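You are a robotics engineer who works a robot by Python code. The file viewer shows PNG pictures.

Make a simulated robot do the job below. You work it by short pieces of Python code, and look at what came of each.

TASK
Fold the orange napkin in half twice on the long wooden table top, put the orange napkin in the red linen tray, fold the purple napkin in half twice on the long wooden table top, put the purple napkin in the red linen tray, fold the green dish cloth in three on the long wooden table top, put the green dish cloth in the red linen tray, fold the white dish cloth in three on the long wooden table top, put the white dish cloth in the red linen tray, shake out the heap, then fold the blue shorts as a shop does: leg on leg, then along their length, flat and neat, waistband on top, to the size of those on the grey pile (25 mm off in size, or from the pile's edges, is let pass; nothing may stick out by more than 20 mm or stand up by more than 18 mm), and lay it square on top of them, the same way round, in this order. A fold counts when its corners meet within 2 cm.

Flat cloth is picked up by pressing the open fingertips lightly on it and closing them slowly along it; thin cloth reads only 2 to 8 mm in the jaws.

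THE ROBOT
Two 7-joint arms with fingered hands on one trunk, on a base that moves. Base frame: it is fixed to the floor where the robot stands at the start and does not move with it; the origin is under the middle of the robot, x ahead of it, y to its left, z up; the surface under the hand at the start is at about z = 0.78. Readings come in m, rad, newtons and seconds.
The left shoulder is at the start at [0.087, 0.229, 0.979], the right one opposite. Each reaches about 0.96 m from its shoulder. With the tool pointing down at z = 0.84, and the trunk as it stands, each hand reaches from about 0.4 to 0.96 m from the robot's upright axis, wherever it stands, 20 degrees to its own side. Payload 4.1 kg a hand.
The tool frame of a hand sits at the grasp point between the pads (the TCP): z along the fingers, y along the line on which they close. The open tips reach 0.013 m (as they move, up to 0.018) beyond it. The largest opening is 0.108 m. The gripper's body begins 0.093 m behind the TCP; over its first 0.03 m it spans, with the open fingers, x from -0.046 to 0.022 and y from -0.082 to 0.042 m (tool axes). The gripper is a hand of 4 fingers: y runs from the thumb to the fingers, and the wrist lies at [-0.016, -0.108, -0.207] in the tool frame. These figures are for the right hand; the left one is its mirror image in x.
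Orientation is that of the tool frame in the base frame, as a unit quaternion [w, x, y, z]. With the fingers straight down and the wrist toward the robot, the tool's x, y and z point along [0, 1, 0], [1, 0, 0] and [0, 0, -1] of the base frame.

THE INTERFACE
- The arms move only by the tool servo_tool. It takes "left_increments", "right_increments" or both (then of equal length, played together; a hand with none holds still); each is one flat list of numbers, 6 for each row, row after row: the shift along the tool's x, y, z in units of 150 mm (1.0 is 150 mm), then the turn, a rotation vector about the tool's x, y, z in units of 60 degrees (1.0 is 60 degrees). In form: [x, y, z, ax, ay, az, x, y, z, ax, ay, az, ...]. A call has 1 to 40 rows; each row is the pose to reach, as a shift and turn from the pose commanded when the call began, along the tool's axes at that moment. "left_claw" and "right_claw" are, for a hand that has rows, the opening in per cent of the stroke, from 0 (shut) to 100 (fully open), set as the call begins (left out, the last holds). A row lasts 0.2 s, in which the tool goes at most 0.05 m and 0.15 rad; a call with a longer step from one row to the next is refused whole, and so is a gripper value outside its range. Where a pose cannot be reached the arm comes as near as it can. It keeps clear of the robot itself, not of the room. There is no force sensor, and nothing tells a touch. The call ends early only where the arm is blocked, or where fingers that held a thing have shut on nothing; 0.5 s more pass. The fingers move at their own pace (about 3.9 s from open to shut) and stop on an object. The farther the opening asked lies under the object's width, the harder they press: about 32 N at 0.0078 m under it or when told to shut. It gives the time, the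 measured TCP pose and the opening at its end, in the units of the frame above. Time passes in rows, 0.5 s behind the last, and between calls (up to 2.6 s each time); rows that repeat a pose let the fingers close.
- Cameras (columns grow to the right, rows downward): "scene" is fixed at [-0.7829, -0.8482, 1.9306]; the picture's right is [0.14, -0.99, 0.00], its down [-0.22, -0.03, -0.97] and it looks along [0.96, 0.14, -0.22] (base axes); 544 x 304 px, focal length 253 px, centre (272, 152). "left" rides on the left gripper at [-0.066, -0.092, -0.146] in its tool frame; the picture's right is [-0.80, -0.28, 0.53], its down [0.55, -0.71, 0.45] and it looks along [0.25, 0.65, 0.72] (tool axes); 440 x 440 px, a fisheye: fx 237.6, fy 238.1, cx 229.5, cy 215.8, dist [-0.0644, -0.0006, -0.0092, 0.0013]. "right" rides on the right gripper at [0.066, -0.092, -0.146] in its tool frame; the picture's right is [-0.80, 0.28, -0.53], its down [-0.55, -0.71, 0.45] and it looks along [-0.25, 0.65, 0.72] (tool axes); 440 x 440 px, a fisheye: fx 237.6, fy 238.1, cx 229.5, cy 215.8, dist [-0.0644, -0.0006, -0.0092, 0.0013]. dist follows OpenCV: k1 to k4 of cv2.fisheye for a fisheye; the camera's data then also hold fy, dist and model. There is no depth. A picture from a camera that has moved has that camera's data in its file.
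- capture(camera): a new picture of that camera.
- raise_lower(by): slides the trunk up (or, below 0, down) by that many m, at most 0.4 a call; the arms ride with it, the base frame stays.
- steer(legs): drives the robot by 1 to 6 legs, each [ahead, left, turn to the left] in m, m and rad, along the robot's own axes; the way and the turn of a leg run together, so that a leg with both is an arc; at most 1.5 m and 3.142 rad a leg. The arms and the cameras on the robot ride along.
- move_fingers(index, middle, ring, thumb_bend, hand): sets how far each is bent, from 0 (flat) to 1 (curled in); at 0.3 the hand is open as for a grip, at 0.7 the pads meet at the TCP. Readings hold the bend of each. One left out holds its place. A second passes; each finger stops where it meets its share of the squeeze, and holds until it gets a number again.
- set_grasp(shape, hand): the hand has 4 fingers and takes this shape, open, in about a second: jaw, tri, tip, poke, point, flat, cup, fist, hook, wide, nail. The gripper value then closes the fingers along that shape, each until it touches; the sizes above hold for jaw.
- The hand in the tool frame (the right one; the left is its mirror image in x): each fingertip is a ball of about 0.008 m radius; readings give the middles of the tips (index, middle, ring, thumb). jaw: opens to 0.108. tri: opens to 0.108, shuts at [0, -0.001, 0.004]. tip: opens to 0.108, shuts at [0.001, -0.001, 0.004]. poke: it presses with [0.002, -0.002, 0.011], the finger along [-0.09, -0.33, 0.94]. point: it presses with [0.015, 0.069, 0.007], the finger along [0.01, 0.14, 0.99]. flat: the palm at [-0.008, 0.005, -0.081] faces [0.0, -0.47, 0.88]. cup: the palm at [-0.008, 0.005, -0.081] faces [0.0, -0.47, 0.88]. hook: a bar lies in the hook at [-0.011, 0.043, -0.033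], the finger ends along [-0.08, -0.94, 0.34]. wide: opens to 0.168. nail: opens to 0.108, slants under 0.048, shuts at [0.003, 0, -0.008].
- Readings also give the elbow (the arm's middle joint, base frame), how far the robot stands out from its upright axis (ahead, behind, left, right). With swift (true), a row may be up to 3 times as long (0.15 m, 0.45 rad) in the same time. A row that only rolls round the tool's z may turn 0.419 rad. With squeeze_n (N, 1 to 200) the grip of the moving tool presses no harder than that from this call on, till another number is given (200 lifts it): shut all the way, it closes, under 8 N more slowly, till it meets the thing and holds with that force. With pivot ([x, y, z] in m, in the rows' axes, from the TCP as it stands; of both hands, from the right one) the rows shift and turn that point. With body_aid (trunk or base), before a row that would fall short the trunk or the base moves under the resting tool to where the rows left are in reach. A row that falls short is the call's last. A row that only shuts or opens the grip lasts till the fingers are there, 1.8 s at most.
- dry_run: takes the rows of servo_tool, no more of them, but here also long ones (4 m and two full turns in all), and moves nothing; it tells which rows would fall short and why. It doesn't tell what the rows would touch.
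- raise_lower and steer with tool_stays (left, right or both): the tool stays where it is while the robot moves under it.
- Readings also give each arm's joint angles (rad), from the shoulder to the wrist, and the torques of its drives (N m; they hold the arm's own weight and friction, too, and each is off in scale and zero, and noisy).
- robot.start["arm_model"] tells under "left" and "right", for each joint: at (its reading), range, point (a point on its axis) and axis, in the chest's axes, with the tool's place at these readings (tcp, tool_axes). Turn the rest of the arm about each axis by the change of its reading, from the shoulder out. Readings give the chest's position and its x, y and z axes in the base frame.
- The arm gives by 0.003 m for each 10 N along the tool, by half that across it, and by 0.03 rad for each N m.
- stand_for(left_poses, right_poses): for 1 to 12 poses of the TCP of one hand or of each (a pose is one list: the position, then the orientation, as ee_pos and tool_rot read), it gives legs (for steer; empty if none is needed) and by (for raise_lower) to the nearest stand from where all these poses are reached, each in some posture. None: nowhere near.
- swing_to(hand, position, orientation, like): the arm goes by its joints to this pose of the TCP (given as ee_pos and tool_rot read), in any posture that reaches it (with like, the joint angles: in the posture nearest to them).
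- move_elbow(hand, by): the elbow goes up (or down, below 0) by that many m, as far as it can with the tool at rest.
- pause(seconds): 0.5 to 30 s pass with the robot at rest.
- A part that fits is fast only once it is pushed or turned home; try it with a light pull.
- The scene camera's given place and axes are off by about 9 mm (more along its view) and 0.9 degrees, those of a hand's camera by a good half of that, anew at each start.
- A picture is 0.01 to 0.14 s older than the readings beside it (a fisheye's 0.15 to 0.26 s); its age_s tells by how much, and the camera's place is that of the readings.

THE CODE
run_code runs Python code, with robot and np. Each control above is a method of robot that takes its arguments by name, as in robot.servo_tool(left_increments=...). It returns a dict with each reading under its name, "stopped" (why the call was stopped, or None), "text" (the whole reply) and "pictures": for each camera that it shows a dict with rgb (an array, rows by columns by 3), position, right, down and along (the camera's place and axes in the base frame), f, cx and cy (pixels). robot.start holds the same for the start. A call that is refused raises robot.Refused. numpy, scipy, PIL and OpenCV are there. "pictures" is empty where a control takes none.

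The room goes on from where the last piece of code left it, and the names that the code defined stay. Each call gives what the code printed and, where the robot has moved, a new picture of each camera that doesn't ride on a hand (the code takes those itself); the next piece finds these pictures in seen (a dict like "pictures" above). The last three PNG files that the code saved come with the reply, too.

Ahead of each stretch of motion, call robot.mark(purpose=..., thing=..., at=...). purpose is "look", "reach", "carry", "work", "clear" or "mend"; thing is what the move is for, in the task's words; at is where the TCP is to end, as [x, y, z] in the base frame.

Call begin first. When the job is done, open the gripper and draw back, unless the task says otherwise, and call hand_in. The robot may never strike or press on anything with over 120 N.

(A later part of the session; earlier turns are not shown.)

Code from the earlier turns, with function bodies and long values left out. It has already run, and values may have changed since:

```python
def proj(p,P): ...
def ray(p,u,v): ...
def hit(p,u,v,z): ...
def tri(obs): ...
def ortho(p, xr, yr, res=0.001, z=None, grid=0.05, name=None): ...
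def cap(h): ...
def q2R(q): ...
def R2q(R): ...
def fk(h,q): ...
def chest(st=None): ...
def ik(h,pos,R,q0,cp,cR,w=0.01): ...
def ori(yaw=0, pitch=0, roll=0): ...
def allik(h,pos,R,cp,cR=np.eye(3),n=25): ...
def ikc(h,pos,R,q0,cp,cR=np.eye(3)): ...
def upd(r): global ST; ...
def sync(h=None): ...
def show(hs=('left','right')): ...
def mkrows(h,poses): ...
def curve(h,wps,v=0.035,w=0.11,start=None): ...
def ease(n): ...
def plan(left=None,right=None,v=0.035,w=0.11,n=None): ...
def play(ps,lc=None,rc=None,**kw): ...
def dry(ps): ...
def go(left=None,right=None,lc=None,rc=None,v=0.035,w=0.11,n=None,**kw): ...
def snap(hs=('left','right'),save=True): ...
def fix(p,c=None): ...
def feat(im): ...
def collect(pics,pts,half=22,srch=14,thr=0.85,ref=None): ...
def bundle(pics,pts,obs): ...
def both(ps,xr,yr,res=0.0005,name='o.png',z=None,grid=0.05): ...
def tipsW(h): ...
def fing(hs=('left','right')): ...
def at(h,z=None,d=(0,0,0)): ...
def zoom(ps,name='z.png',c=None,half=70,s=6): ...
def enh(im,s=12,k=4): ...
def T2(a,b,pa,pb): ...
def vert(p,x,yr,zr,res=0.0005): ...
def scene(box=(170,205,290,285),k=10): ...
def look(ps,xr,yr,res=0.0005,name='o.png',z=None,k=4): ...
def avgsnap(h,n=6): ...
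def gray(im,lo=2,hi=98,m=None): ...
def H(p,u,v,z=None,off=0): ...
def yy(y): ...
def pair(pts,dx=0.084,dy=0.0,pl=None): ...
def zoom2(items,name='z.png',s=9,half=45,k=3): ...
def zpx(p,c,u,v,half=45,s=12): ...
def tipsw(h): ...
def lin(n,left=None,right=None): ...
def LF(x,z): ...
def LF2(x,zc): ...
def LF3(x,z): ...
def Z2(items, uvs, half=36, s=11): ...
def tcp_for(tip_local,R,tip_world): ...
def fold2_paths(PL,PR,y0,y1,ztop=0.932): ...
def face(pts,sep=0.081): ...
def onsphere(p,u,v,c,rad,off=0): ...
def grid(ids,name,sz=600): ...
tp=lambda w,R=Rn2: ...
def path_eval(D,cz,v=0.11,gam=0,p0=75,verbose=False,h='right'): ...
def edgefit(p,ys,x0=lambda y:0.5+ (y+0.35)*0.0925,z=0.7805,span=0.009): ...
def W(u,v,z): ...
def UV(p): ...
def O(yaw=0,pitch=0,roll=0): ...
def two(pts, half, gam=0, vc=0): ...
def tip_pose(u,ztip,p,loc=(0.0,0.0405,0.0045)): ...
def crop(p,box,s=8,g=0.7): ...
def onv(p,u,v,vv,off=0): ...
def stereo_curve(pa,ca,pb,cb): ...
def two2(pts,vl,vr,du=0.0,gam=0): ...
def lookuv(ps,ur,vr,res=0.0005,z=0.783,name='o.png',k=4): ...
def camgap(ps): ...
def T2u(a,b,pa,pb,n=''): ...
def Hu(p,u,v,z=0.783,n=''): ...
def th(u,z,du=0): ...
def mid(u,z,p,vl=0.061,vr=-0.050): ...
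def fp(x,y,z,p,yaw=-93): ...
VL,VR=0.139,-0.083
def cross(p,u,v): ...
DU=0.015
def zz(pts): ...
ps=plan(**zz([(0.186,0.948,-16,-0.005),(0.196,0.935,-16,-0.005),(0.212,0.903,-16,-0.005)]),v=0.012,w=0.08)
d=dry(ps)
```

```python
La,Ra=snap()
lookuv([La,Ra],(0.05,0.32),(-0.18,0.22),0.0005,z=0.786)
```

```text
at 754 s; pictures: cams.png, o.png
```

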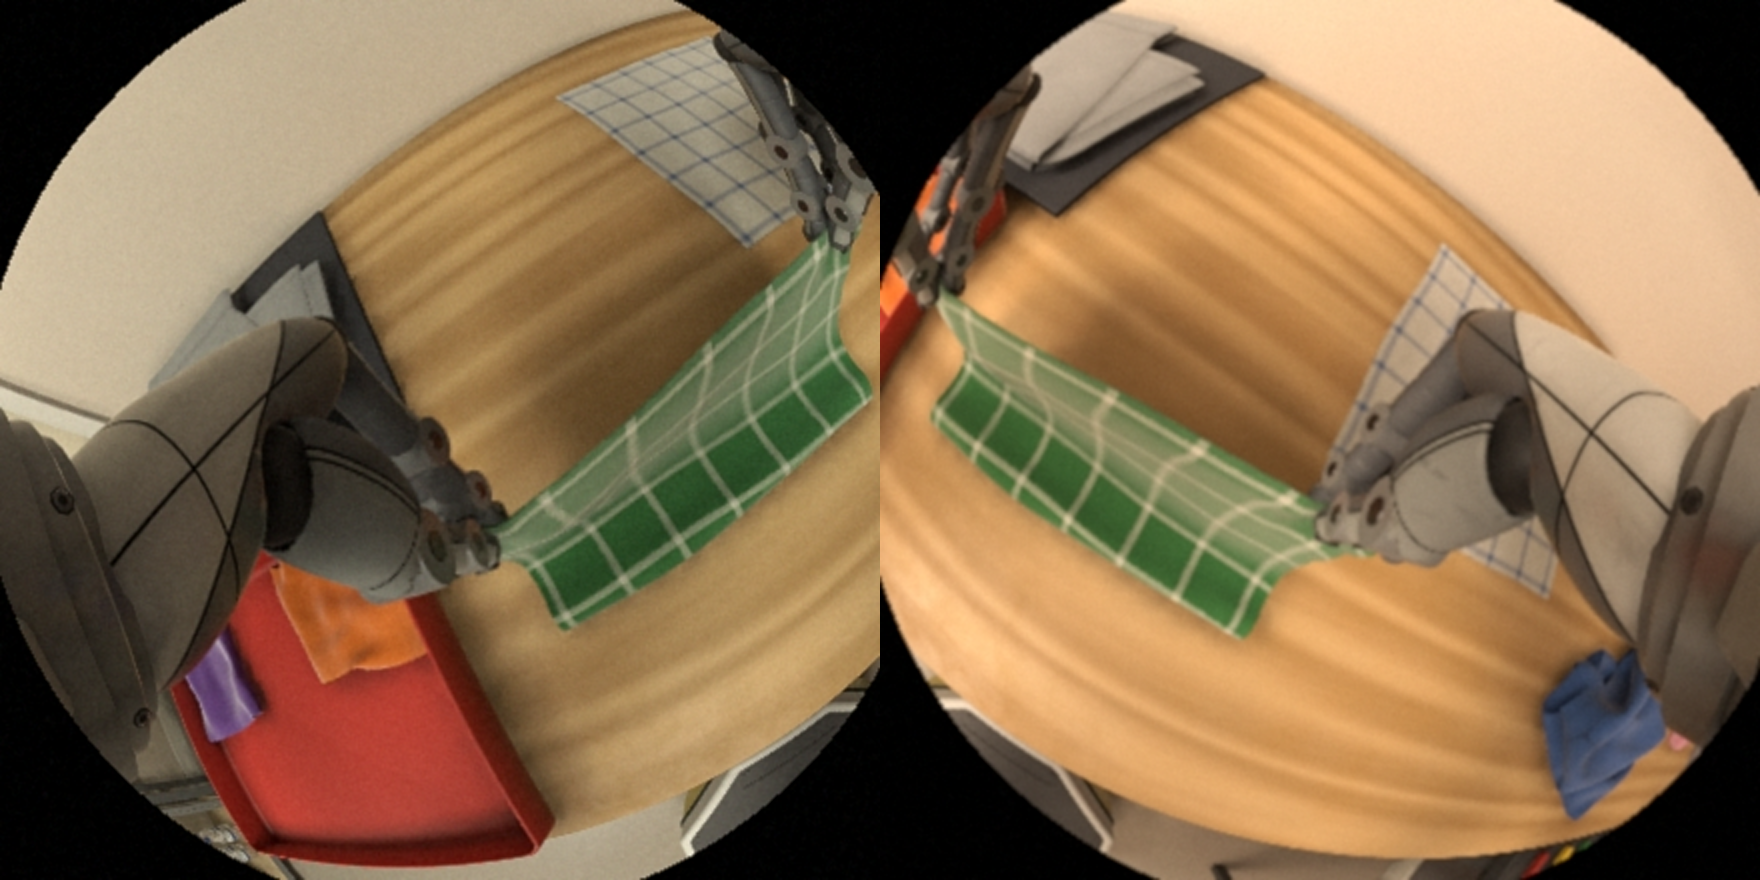

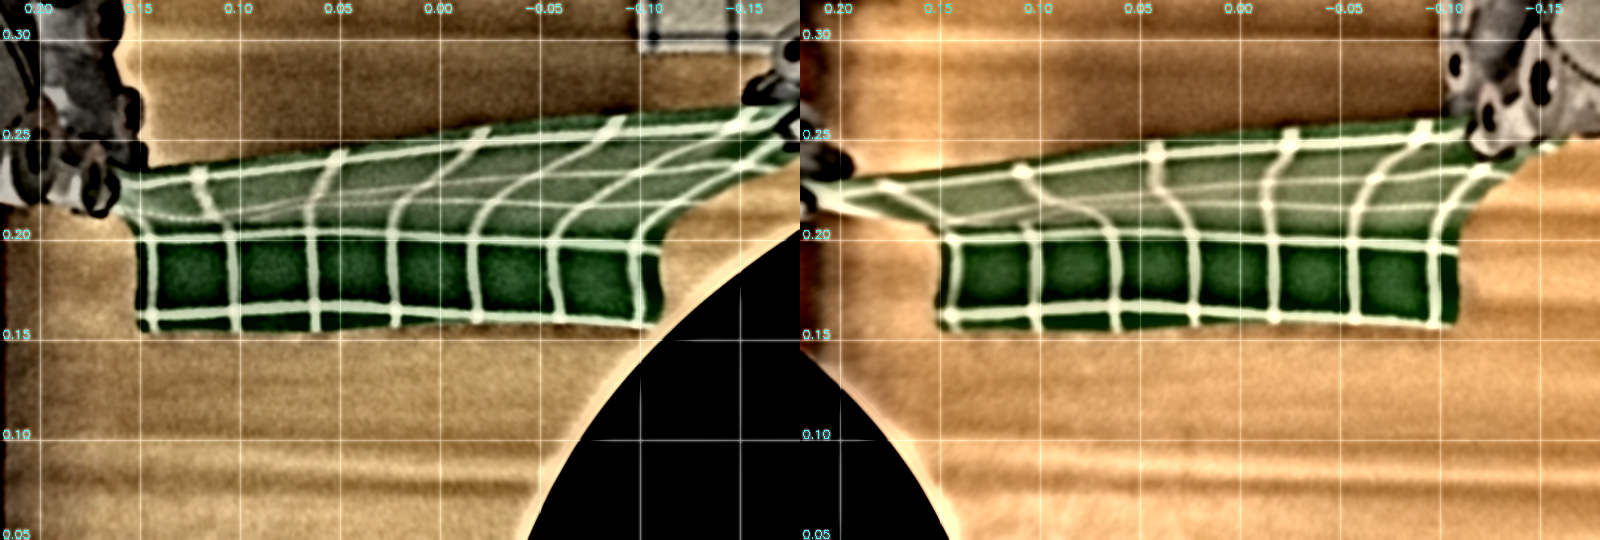

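```python
DU=0.011
robot.mark(purpose='work',thing='green dish cloth',at=list(W(0.188,VL-0.004,0.846)))
ps=plan(**zz([(0.225,0.890,-10,-0.005),(0.231,0.876,-2,-0.005),(0.211,0.866,10,-0.005),(0.190,0.846,20,-0.005)]),v=0.010,w=0.07)
print(len(ps['left']),camgap(ps)); d=dry(ps)
if 'every row is in reach' in d['text']:
    r=play(ps); show()
    La,Ra=snap(); lookuv([La,Ra],(0.05,0.32),(-0.18,0.22),0.0005,z=0.786)
```

```text
12 0.0904397885167167
every row is in reach
left fingertips at the last pose, as now bent (base frame): [[0.707, -0.174, 0.843], [0.712, -0.158, 0.842], [0.709, -0.137, 0.845], [0.7, -0.165, 0.84]]
right fingertips at the last pose, as now bent (base frame): [[0.703, -0.378, 0.844], [0.702, -0.396, 0.844], [0.694, -0.414, 0.847], [0.695, -0.384, 0.843]]
left pos [0.7064, -0.1648, 0.8469] err [ 0.0001 -0.0005  0.0009] [0.    0.    0.003] w 0.0 q [ 1.02  0.69 -1.32  1.67  0.14 -1.15  1.56] el [0.38, 0.17, 1.035]
right pos [0.6964, -0.3852, 0.8463] err [-0.0002  0.0011  0.0003] [-0.001  0.002  0.001] w 0.0 q [ 1.06  0.73 -1.38  1.64  0.17 -1.07  1.58] el [0.301, -0.641, 1.052]
at 757 s; pictures: scene, cams.png, o.png
```

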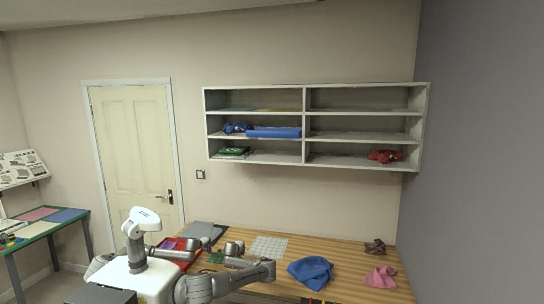

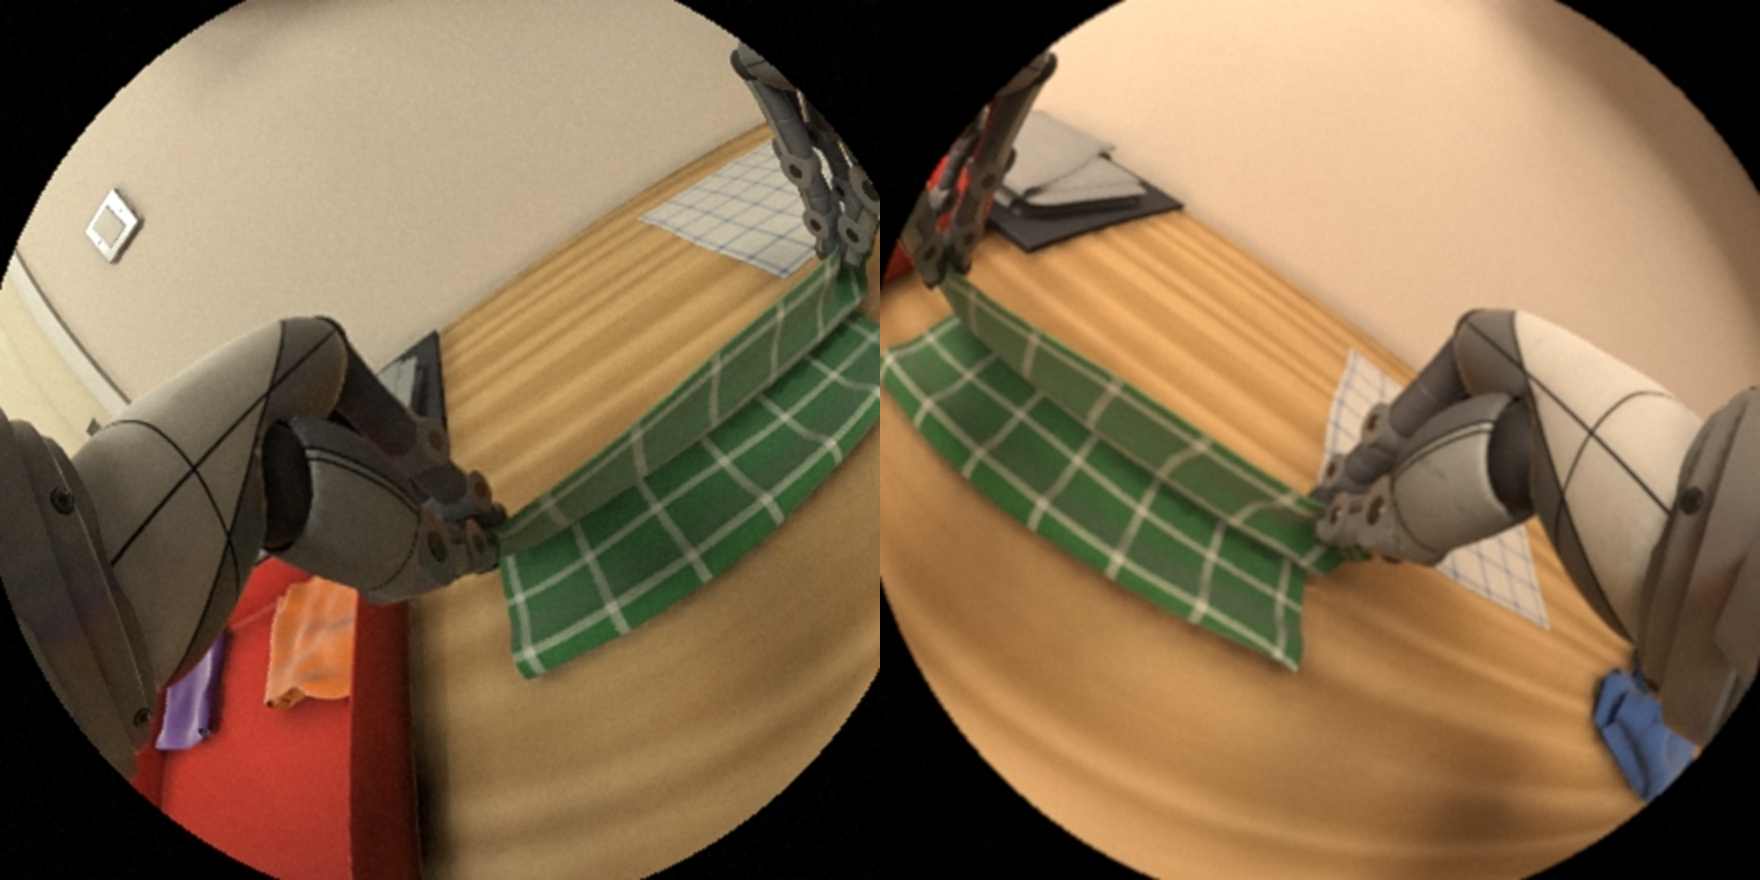

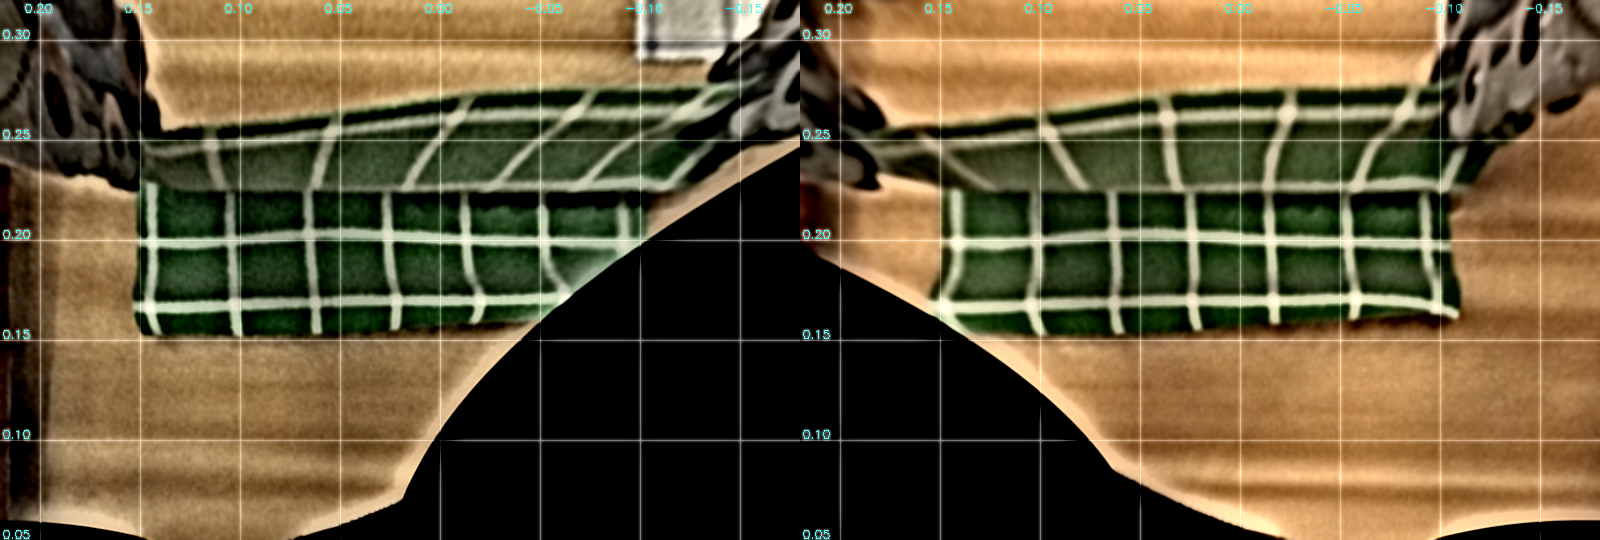

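```python
for n,a,b in [('s007 c2',(636,436),(1028,335)),('s007 c3',(716,362),(1111,388)),('s007 c4',(781,308),(1203,448)),('s007 c5',(829,270),(1282,497)),
 ('s044 c2',(644,476),(1037,372)),('s044 c3',(713,425),(1095,428)),('s044 c4',(779,374),(1161,476)),('s044 c5',(820,336),(1231,521)),
 ('s122 c2',(662,513),(1024,412)),('s122 c3',(726,461),(1076,460)),('s122 c4',(787,414),(1141,513)),('s161 c2',(697,560),(977,453)),('s161 c3',(768,501),(1041,505)),('s161 c4',(836,446),(1119,557))]:
    T2u(La,Ra,a,b,n)
zoom2([(La,W(0.2,-0.06,0.81)),(Ra,W(0.2,0.12,0.81))],s=9,half=45)
```

```text
s007 c2 [0.1852 0.0589 0.8453] 0.0002
s007 c3 [0.1893 0.0175 0.8468] 0.0012
s007 c4 [ 0.1943 -0.0237  0.8442] 0.0011
s007 c5 [ 0.1924 -0.0585  0.8457] 0.0004
s044 c2 [0.2081 0.063  0.8072] 0.0027
s044 c3 [0.2091 0.0231 0.8037] 0.0003
s044 c4 [ 0.1997 -0.0153  0.8124] 0.0001
s044 c5 [ 0.2058 -0.0522  0.807 ] 0.0003
s122 c2 [0.2069 0.0643 0.7803] 0.003
s122 c3 [0.2033 0.0249 0.7843] 0.0002
s122 c4 [ 0.2009 -0.0156  0.7844] 0.0009
s161 c2 [0.1641 0.0618 0.7896] 0.001
s161 c3 [0.1658 0.0228 0.7899] 0.0002
s161 c4 [ 0.1626 -0.0171  0.7946] 0.0016
at 757 s; pictures: z.png
```

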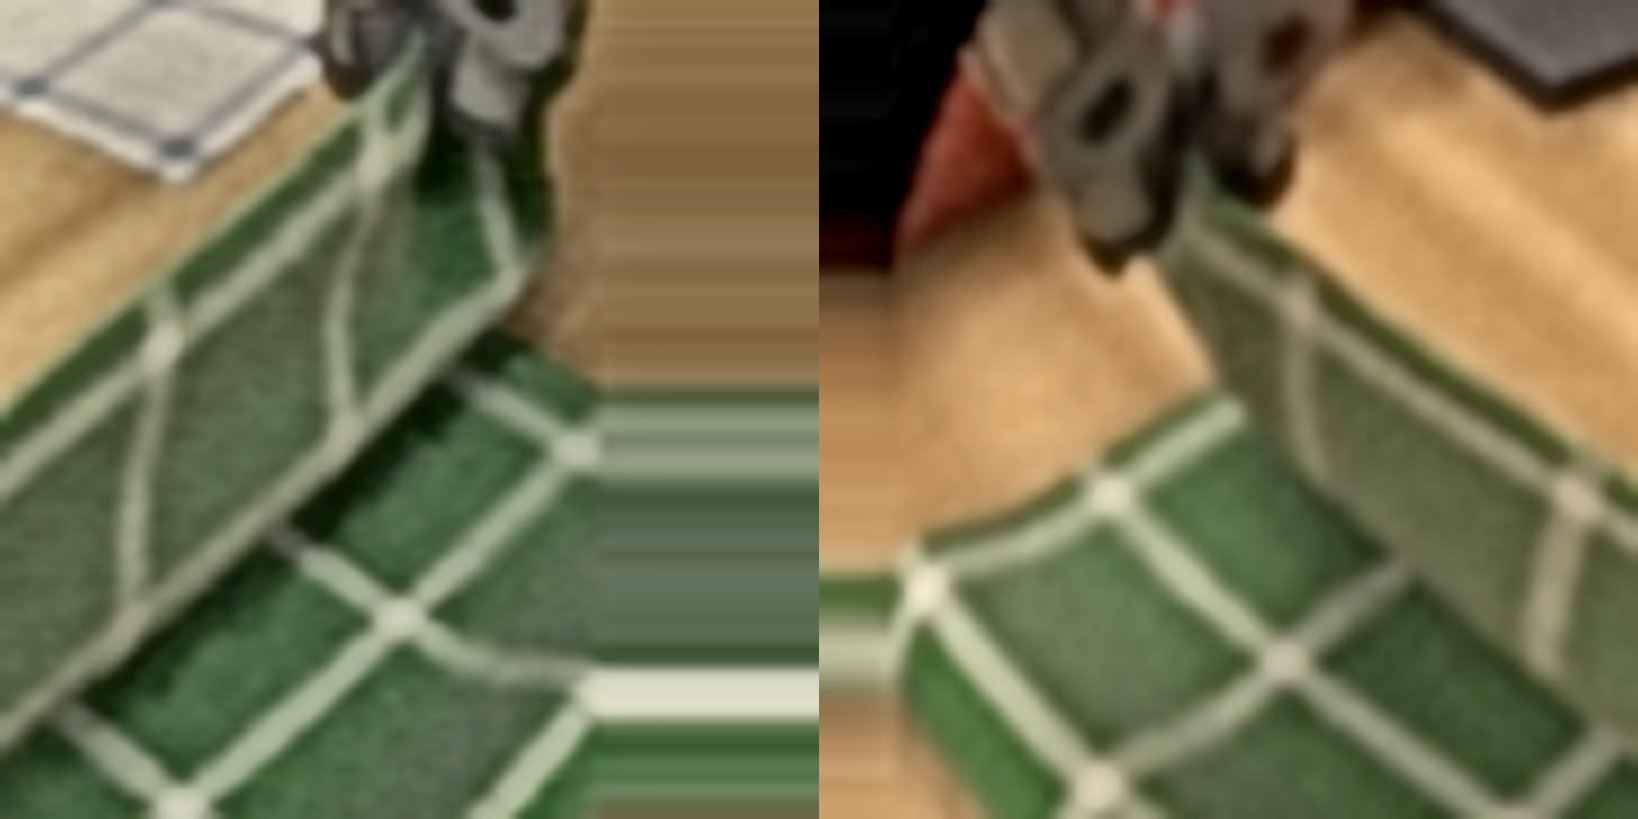

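```python
DU=0.008
robot.mark(purpose='work',thing='green dish cloth',at=list(W(0.161,VL-0.004,0.807)))
ps=plan(**zz([(0.174,0.829,27,-0.005),(0.161,0.807,30,-0.005)]),v=0.009,w=0.07)
print(len(ps['left']),camgap(ps)); d=dry(ps)
if 'every row is in reach' in d['text']:
    r=play(ps); show()
    La,Ra=snap(); lookuv([La,Ra],(0.05,0.32),(-0.18,0.22),0.0005,z=0.790)
```

```text
8 0.09035485598461214
every row is in reach
left fingertips at the last pose, as now bent (base frame): [[0.679, -0.172, 0.804], [0.683, -0.155, 0.804], [0.68, -0.135, 0.807], [0.672, -0.162, 0.8]]
right fingertips at the last pose, as now bent (base frame): [[0.671, -0.375, 0.805], [0.67, -0.393, 0.805], [0.662, -0.411, 0.807], [0.663, -0.381, 0.802]]
left pos [0.677, -0.1621, 0.8074] err [-0.0005 -0.0005  0.0004] [ 0.002  0.002 -0.   ] w 0.0 q [ 0.88  0.67 -1.37  1.67 -0.22 -1.15  1.73] el [0.352, 0.18, 0.988]
right pos [0.6646, -0.382, 0.8072] err [-0.0002  0.0013  0.0002] [ 0.002  0.003 -0.   ] w 0.0 q [ 0.91  0.71 -1.4   1.66 -0.21 -1.09  1.76] el [0.27, -0.648, 1.002]
at 759 s; pictures: scene, cams.png, o.png
```

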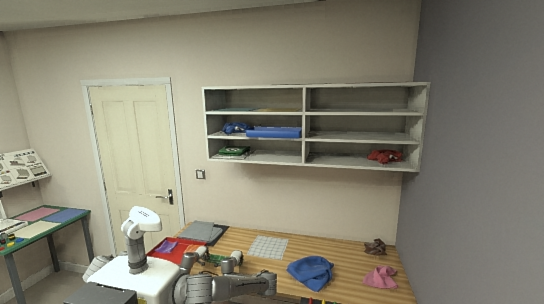

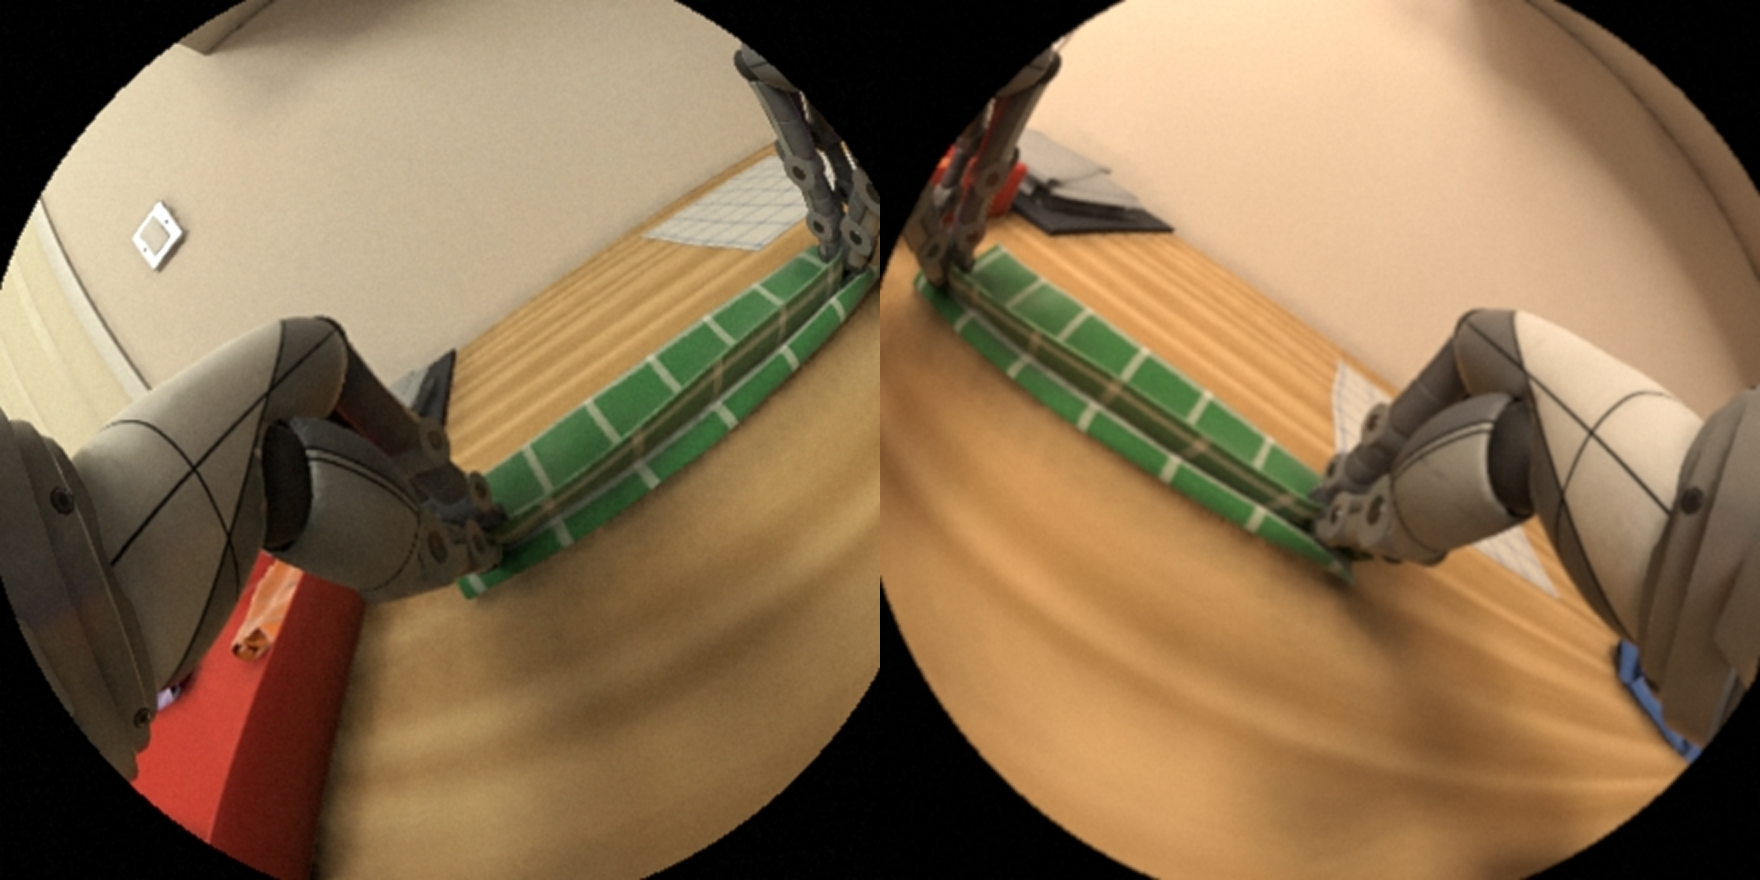

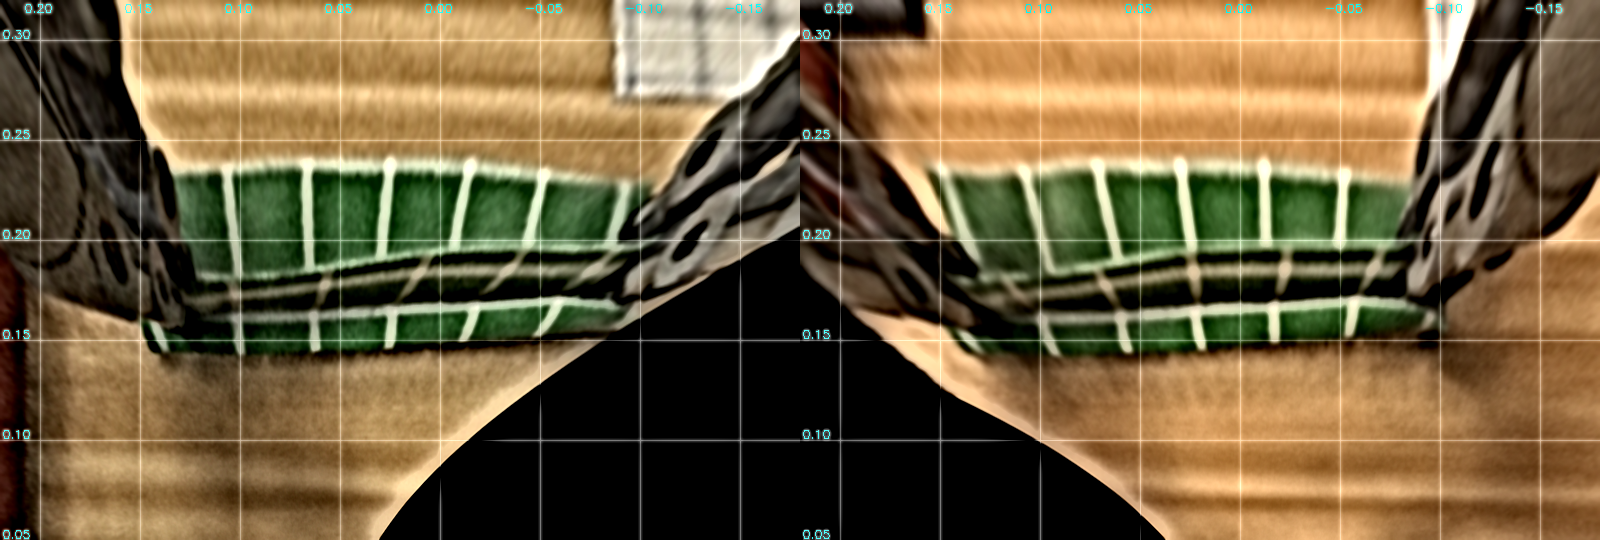

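```python
robot.mark(purpose='clear',thing='green dish cloth',at=list(W(0.150,VL-0.005,0.87)))
ps=lin(5,**{h:v[0] for h,v in zz([(0.149,0.807,14,-0.005)]).items()})
r=play(ps,25,25); show()
ps=plan(**zz([(0.130,0.806,8,-0.005),(0.122,0.822,4,-0.005),(0.150,0.875,0,-0.005)]),v=0.012,w=0.07)
d=dry(ps)
if 'every row is in reach' in d['text']:
    r=play(ps); show()
    La,Ra=snap(); lookuv([La,Ra],(0.05,0.32),(-0.18,0.22),0.0005,z=0.788)
```

```text
left pos [0.6654, -0.1598, 0.8076] err [-0.0001  0.0006  0.0006] [ 0.001 -0.001  0.002] w 0.0282 q [ 0.98  0.7  -1.35  1.74  0.19 -1.19  1.56] el [0.371, 0.179, 1.023]
right pos [0.6528, -0.3821, 0.8075] err [-0.      0.0001  0.0005] [ 0.003  0.    -0.001] w 0.0292 q [ 1.02  0.74 -1.4   1.72  0.22 -1.11  1.59] el [0.29, -0.65, 1.041]
every row is in reach
left fingertips at the last pose, as now bent (base frame): [[0.686, -0.17, 0.871], [0.688, -0.152, 0.871], [0.69, -0.134, 0.875], [0.644, -0.157, 0.872]]
right fingertips at the last pose, as now bent (base frame): [[0.675, -0.375, 0.871], [0.673, -0.394, 0.871], [0.673, -0.412, 0.875], [0.63, -0.381, 0.872]]
left pos [0.6661, -0.1602, 0.8754] err [-0.0004  0.0003  0.0004] [-0.    -0.003  0.001] w 0.0282 q [ 1.15  0.74 -1.26  1.77  0.67 -1.3   1.37] el [0.398, 0.171, 1.087]
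right pos [0.6535, -0.3817, 0.8758] err [-0.0003  0.0006  0.0008] [-0.004 -0.001  0.003] w 0.0289 q [ 1.21  0.78 -1.34  1.75  0.72 -1.21  1.38] el [0.317, -0.646, 1.11]
at 763 s; pictures: scene, cams.png, o.png
```

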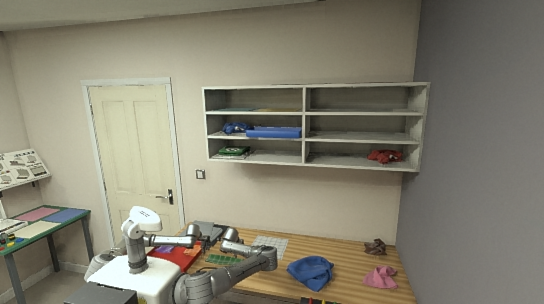

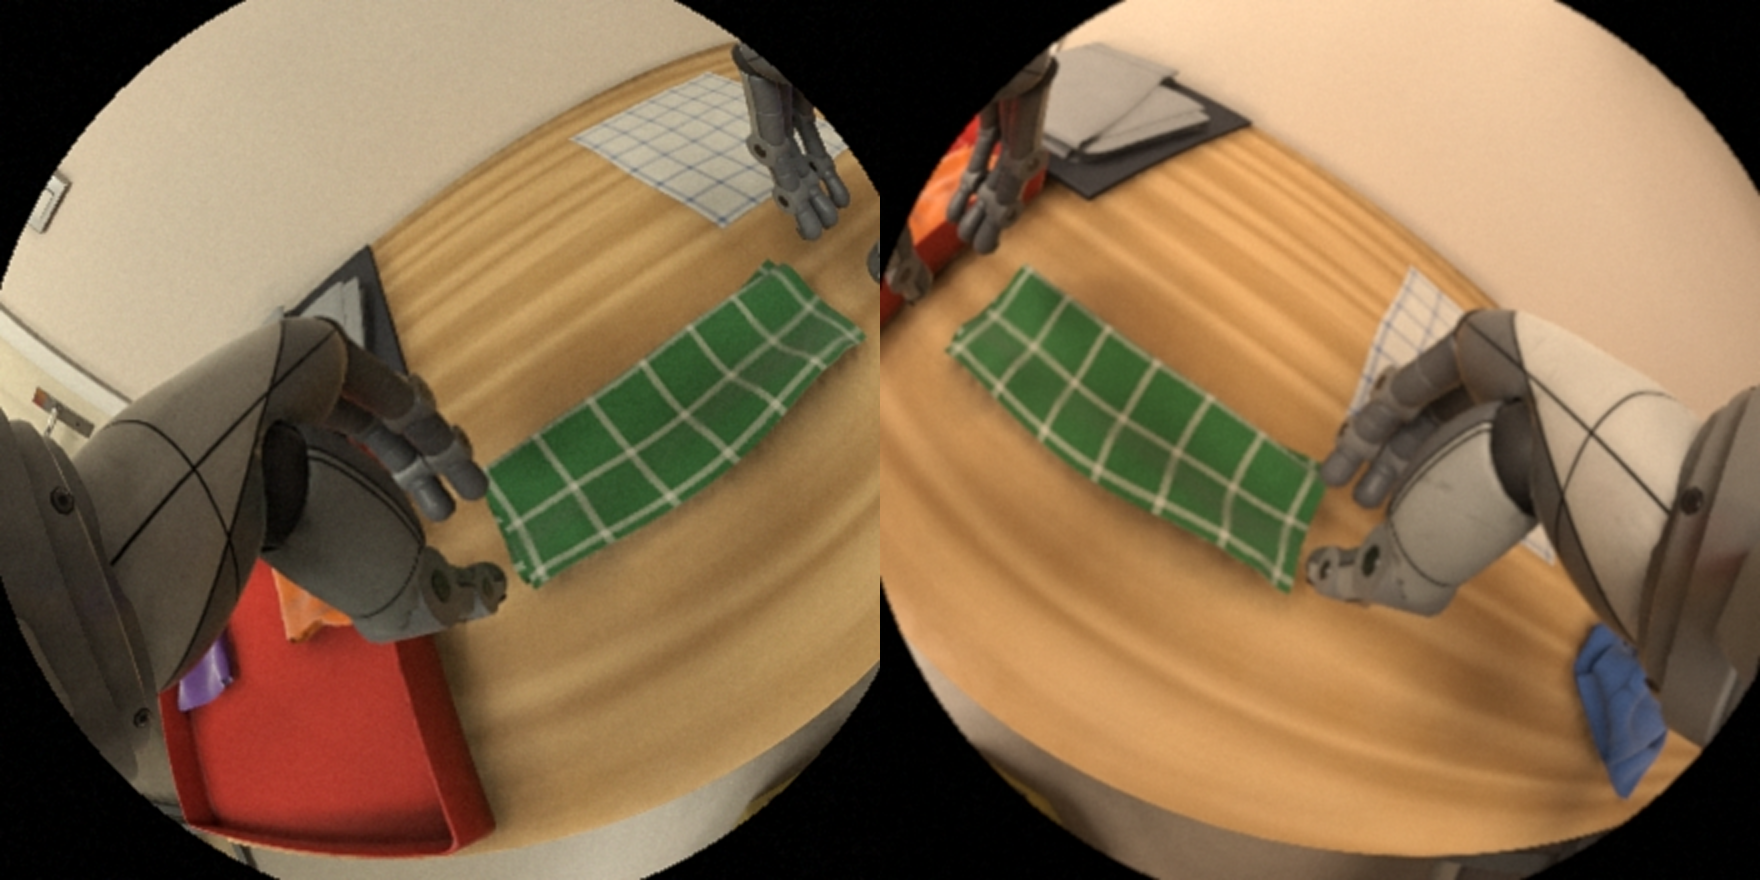

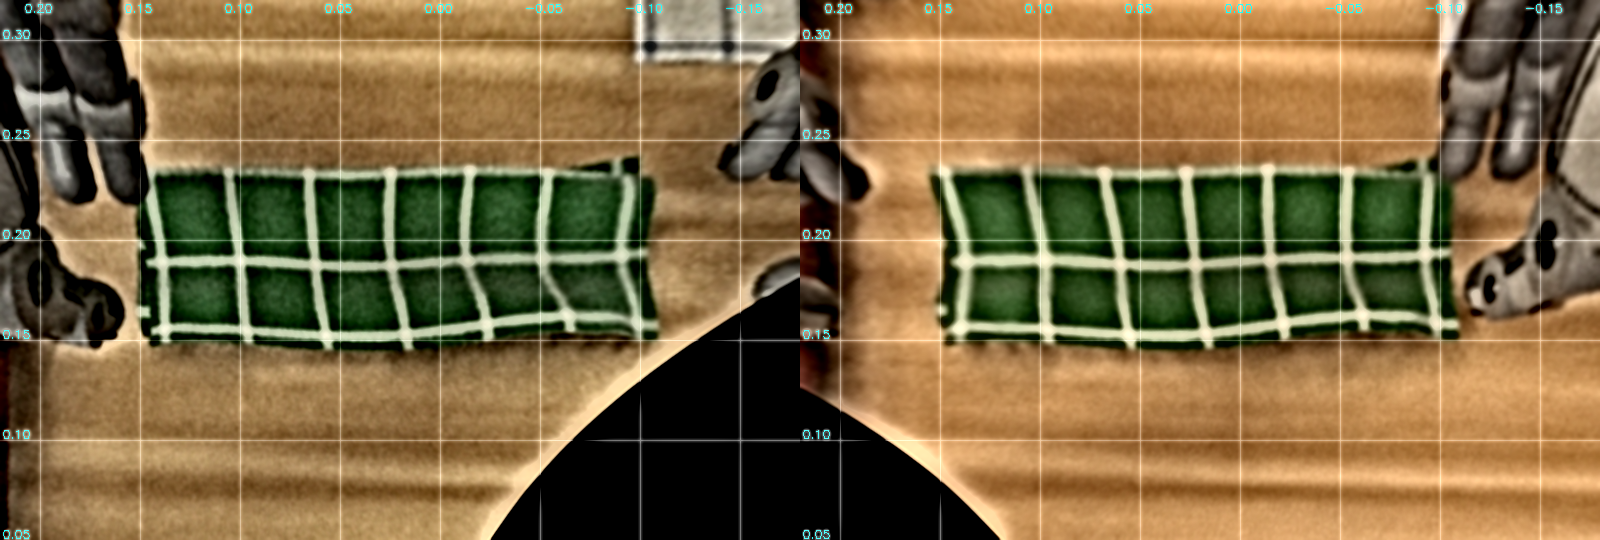

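```python
vc=0.022
robot.mark(purpose='reach',thing='green dish cloth',at=list(W(0.202,vc+0.095,0.792)))
ps=plan(**two([(0.190,0.835,0.8),(0.202,0.806,0.8),(0.202,0.7922,0.8)],0.095,7,vc),v=0.018,w=0.07)
print(camgap(ps)); d=dry(ps)
assert 'every row is in reach' in d['text']
r=play(ps,33,33); show()
robot.mark(purpose='carry',thing='green dish cloth',at=list(W(0.04,vc+0.095,0.792)))
ps=plan(**two([(0.042,0.7922,0.8)],0.095,7,vc),v=0.018,w=0.07)
d=dry(ps)
assert 'every row is in reach' in d['text']
r=play(ps); show()
La,Ra=snap(); lookuv([La,Ra],(-0.08,0.19),(-0.18,0.22),0.0005,z=0.785)
```

```text
0.08633658465550281
every row is in reach
left fingertips at the last pose, as now bent (base frame): [[0.737, -0.193, 0.79], [0.738, -0.175, 0.788], [0.74, -0.157, 0.79], [0.695, -0.18, 0.789]]
right fingertips at the last pose, as now bent (base frame): [[0.72, -0.364, 0.79], [0.719, -0.383, 0.788], [0.718, -0.401, 0.79], [0.676, -0.37, 0.789]]
left pos [0.7168, -0.182, 0.7952] err [0.0001 0.0003 0.003 ] [ 0.003  0.001 -0.001] w 0.0364 q [ 1.07  0.61 -1.28  1.45  0.62 -1.    1.33] el [0.395, 0.134, 1.04]
right pos [0.6992, -0.3706, 0.7953] err [0.0002 0.0009 0.0031] [-0.001 -0.005  0.004] w 0.0374 q [ 1.11  0.66 -1.35  1.46  0.65 -0.93  1.36] el [0.32, -0.615, 1.057]
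every row is in reach
left fingertips at the last pose, as now bent (base frame): [[0.581, -0.178, 0.79], [0.583, -0.16, 0.788], [0.586, -0.142, 0.789], [0.531, -0.163, 0.789]]
right fingertips at the last pose, as now bent (base frame): [[0.566, -0.35, 0.79], [0.564, -0.367, 0.788], [0.563, -0.387, 0.789], [0.513, -0.356, 0.789]]
left pos [0.558, -0.1675, 0.7947] err [ 0.0006 -0.0001  0.0025] [-0.001 -0.005 -0.002] w 0.0306 q [ 0.89  0.77 -1.3   2.01  0.37 -1.29  1.59] el [0.349, 0.21, 1.011]
right pos [0.5404, -0.3557, 0.7948] err [0.0007 0.0009 0.0026] [-0.    -0.009  0.004] w 0.0316 q [ 0.93  0.83 -1.36  2.03  0.39 -1.22  1.62] el [0.257, -0.683, 1.032]
at 768 s; pictures: scene, cams.png, o.png
```

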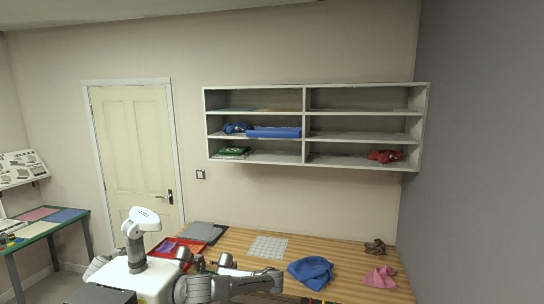

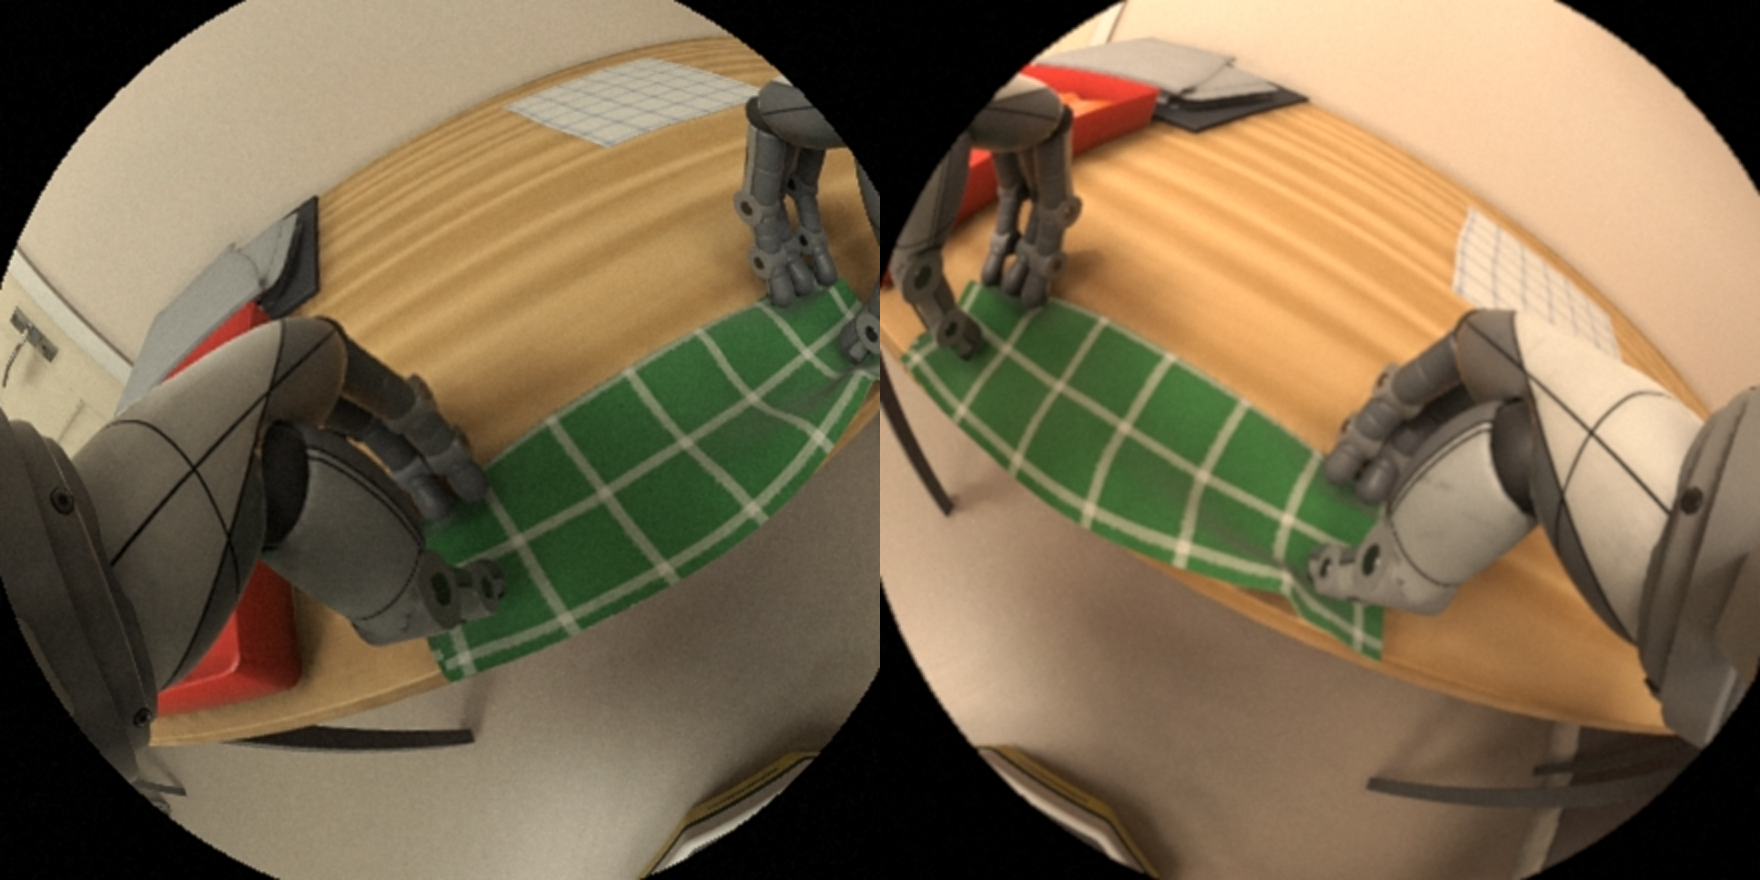

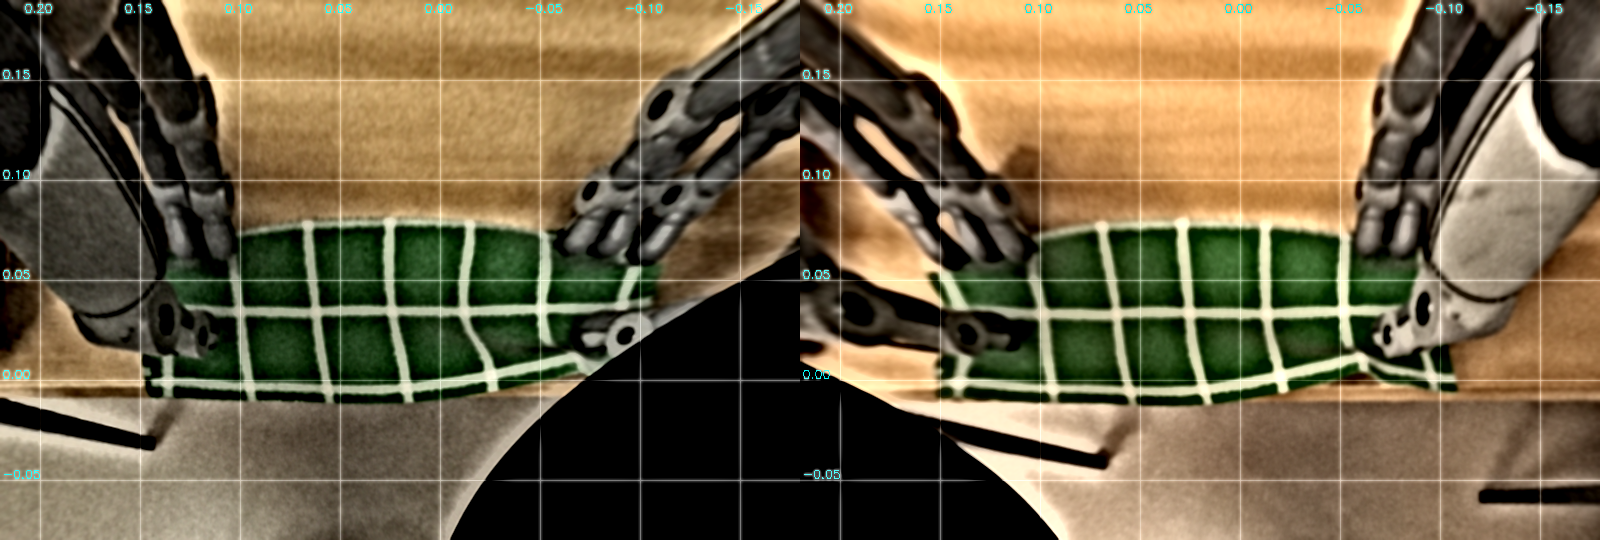

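```python
ps=lin(3,**{h:v[0] for h,v in two2([(0.0275,0.7922,0.8)],vc+0.095,vc-0.095,-0.002,7).items()})
r=play(ps); show()
VL,VR=0.134,-0.092
robot.mark(purpose='reach',thing='green dish cloth',at=list(W(-0.012,VL,0.787)))
a=two2([(0.0275,0.812,3)],vc+0.095,vc-0.095,-0.002,7)
b=two2([(0.0,0.835,20),(-0.032,0.828,36)],VL,VR,0,0)
ps=plan(left=a['left']+b['left'],right=a['right']+b['right'],v=0.016,w=0.09)
print(camgap(ps)); d=dry(ps)
assert 'every row is in reach' in d['text']
r=play(ps); show()
La,Ra=snap(); lookuv([La,Ra],(-0.08,0.19),(-0.18,0.22),0.0005,z=0.783)
```

```text
left pos [0.5436, -0.1666, 0.7949] err [ 0.0006 -0.0005  0.0027] [-0.001 -0.005 -0.002] w 0.0289 q [ 0.87  0.78 -1.3   2.06  0.35 -1.32  1.61] el [0.344, 0.214, 1.007]
right pos [0.5234, -0.3543, 0.7949] err [0.0001 0.0008 0.0027] [-0.001 -0.007  0.001] w 0.032 q [ 0.91  0.84 -1.36  2.08  0.36 -1.25  1.64] el [0.251, -0.687, 1.028]
0.09005765203528042
every row is in reach
left fingertips at the last pose, as now bent (base frame): [[0.503, -0.153, 0.837], [0.505, -0.135, 0.837], [0.502, -0.118, 0.837], [0.47, -0.141, 0.813]]
right fingertips at the last pose, as now bent (base frame): [[0.486, -0.362, 0.838], [0.483, -0.38, 0.839], [0.476, -0.398, 0.839], [0.449, -0.368, 0.813]]
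left pos [0.4847, -0.1436, 0.8281] err [-0.0006  0.      0.0001] [ 0.002 -0.001  0.   ] w 0.0357 q [ 0.72  0.75 -1.57  2.17 -0.56 -1.62  1.78] el [0.301, 0.225, 0.956]
right pos [0.4641, -0.3685, 0.8279] err [-0.0002  0.0001 -0.0001] [ 0.002 -0.     0.002] w 0.035 q [ 0.72  0.83 -1.58  2.19 -0.58 -1.56  1.81] el [0.2, -0.694, 0.973]
at 772 s; pictures: scene, cams.png, o.png
```

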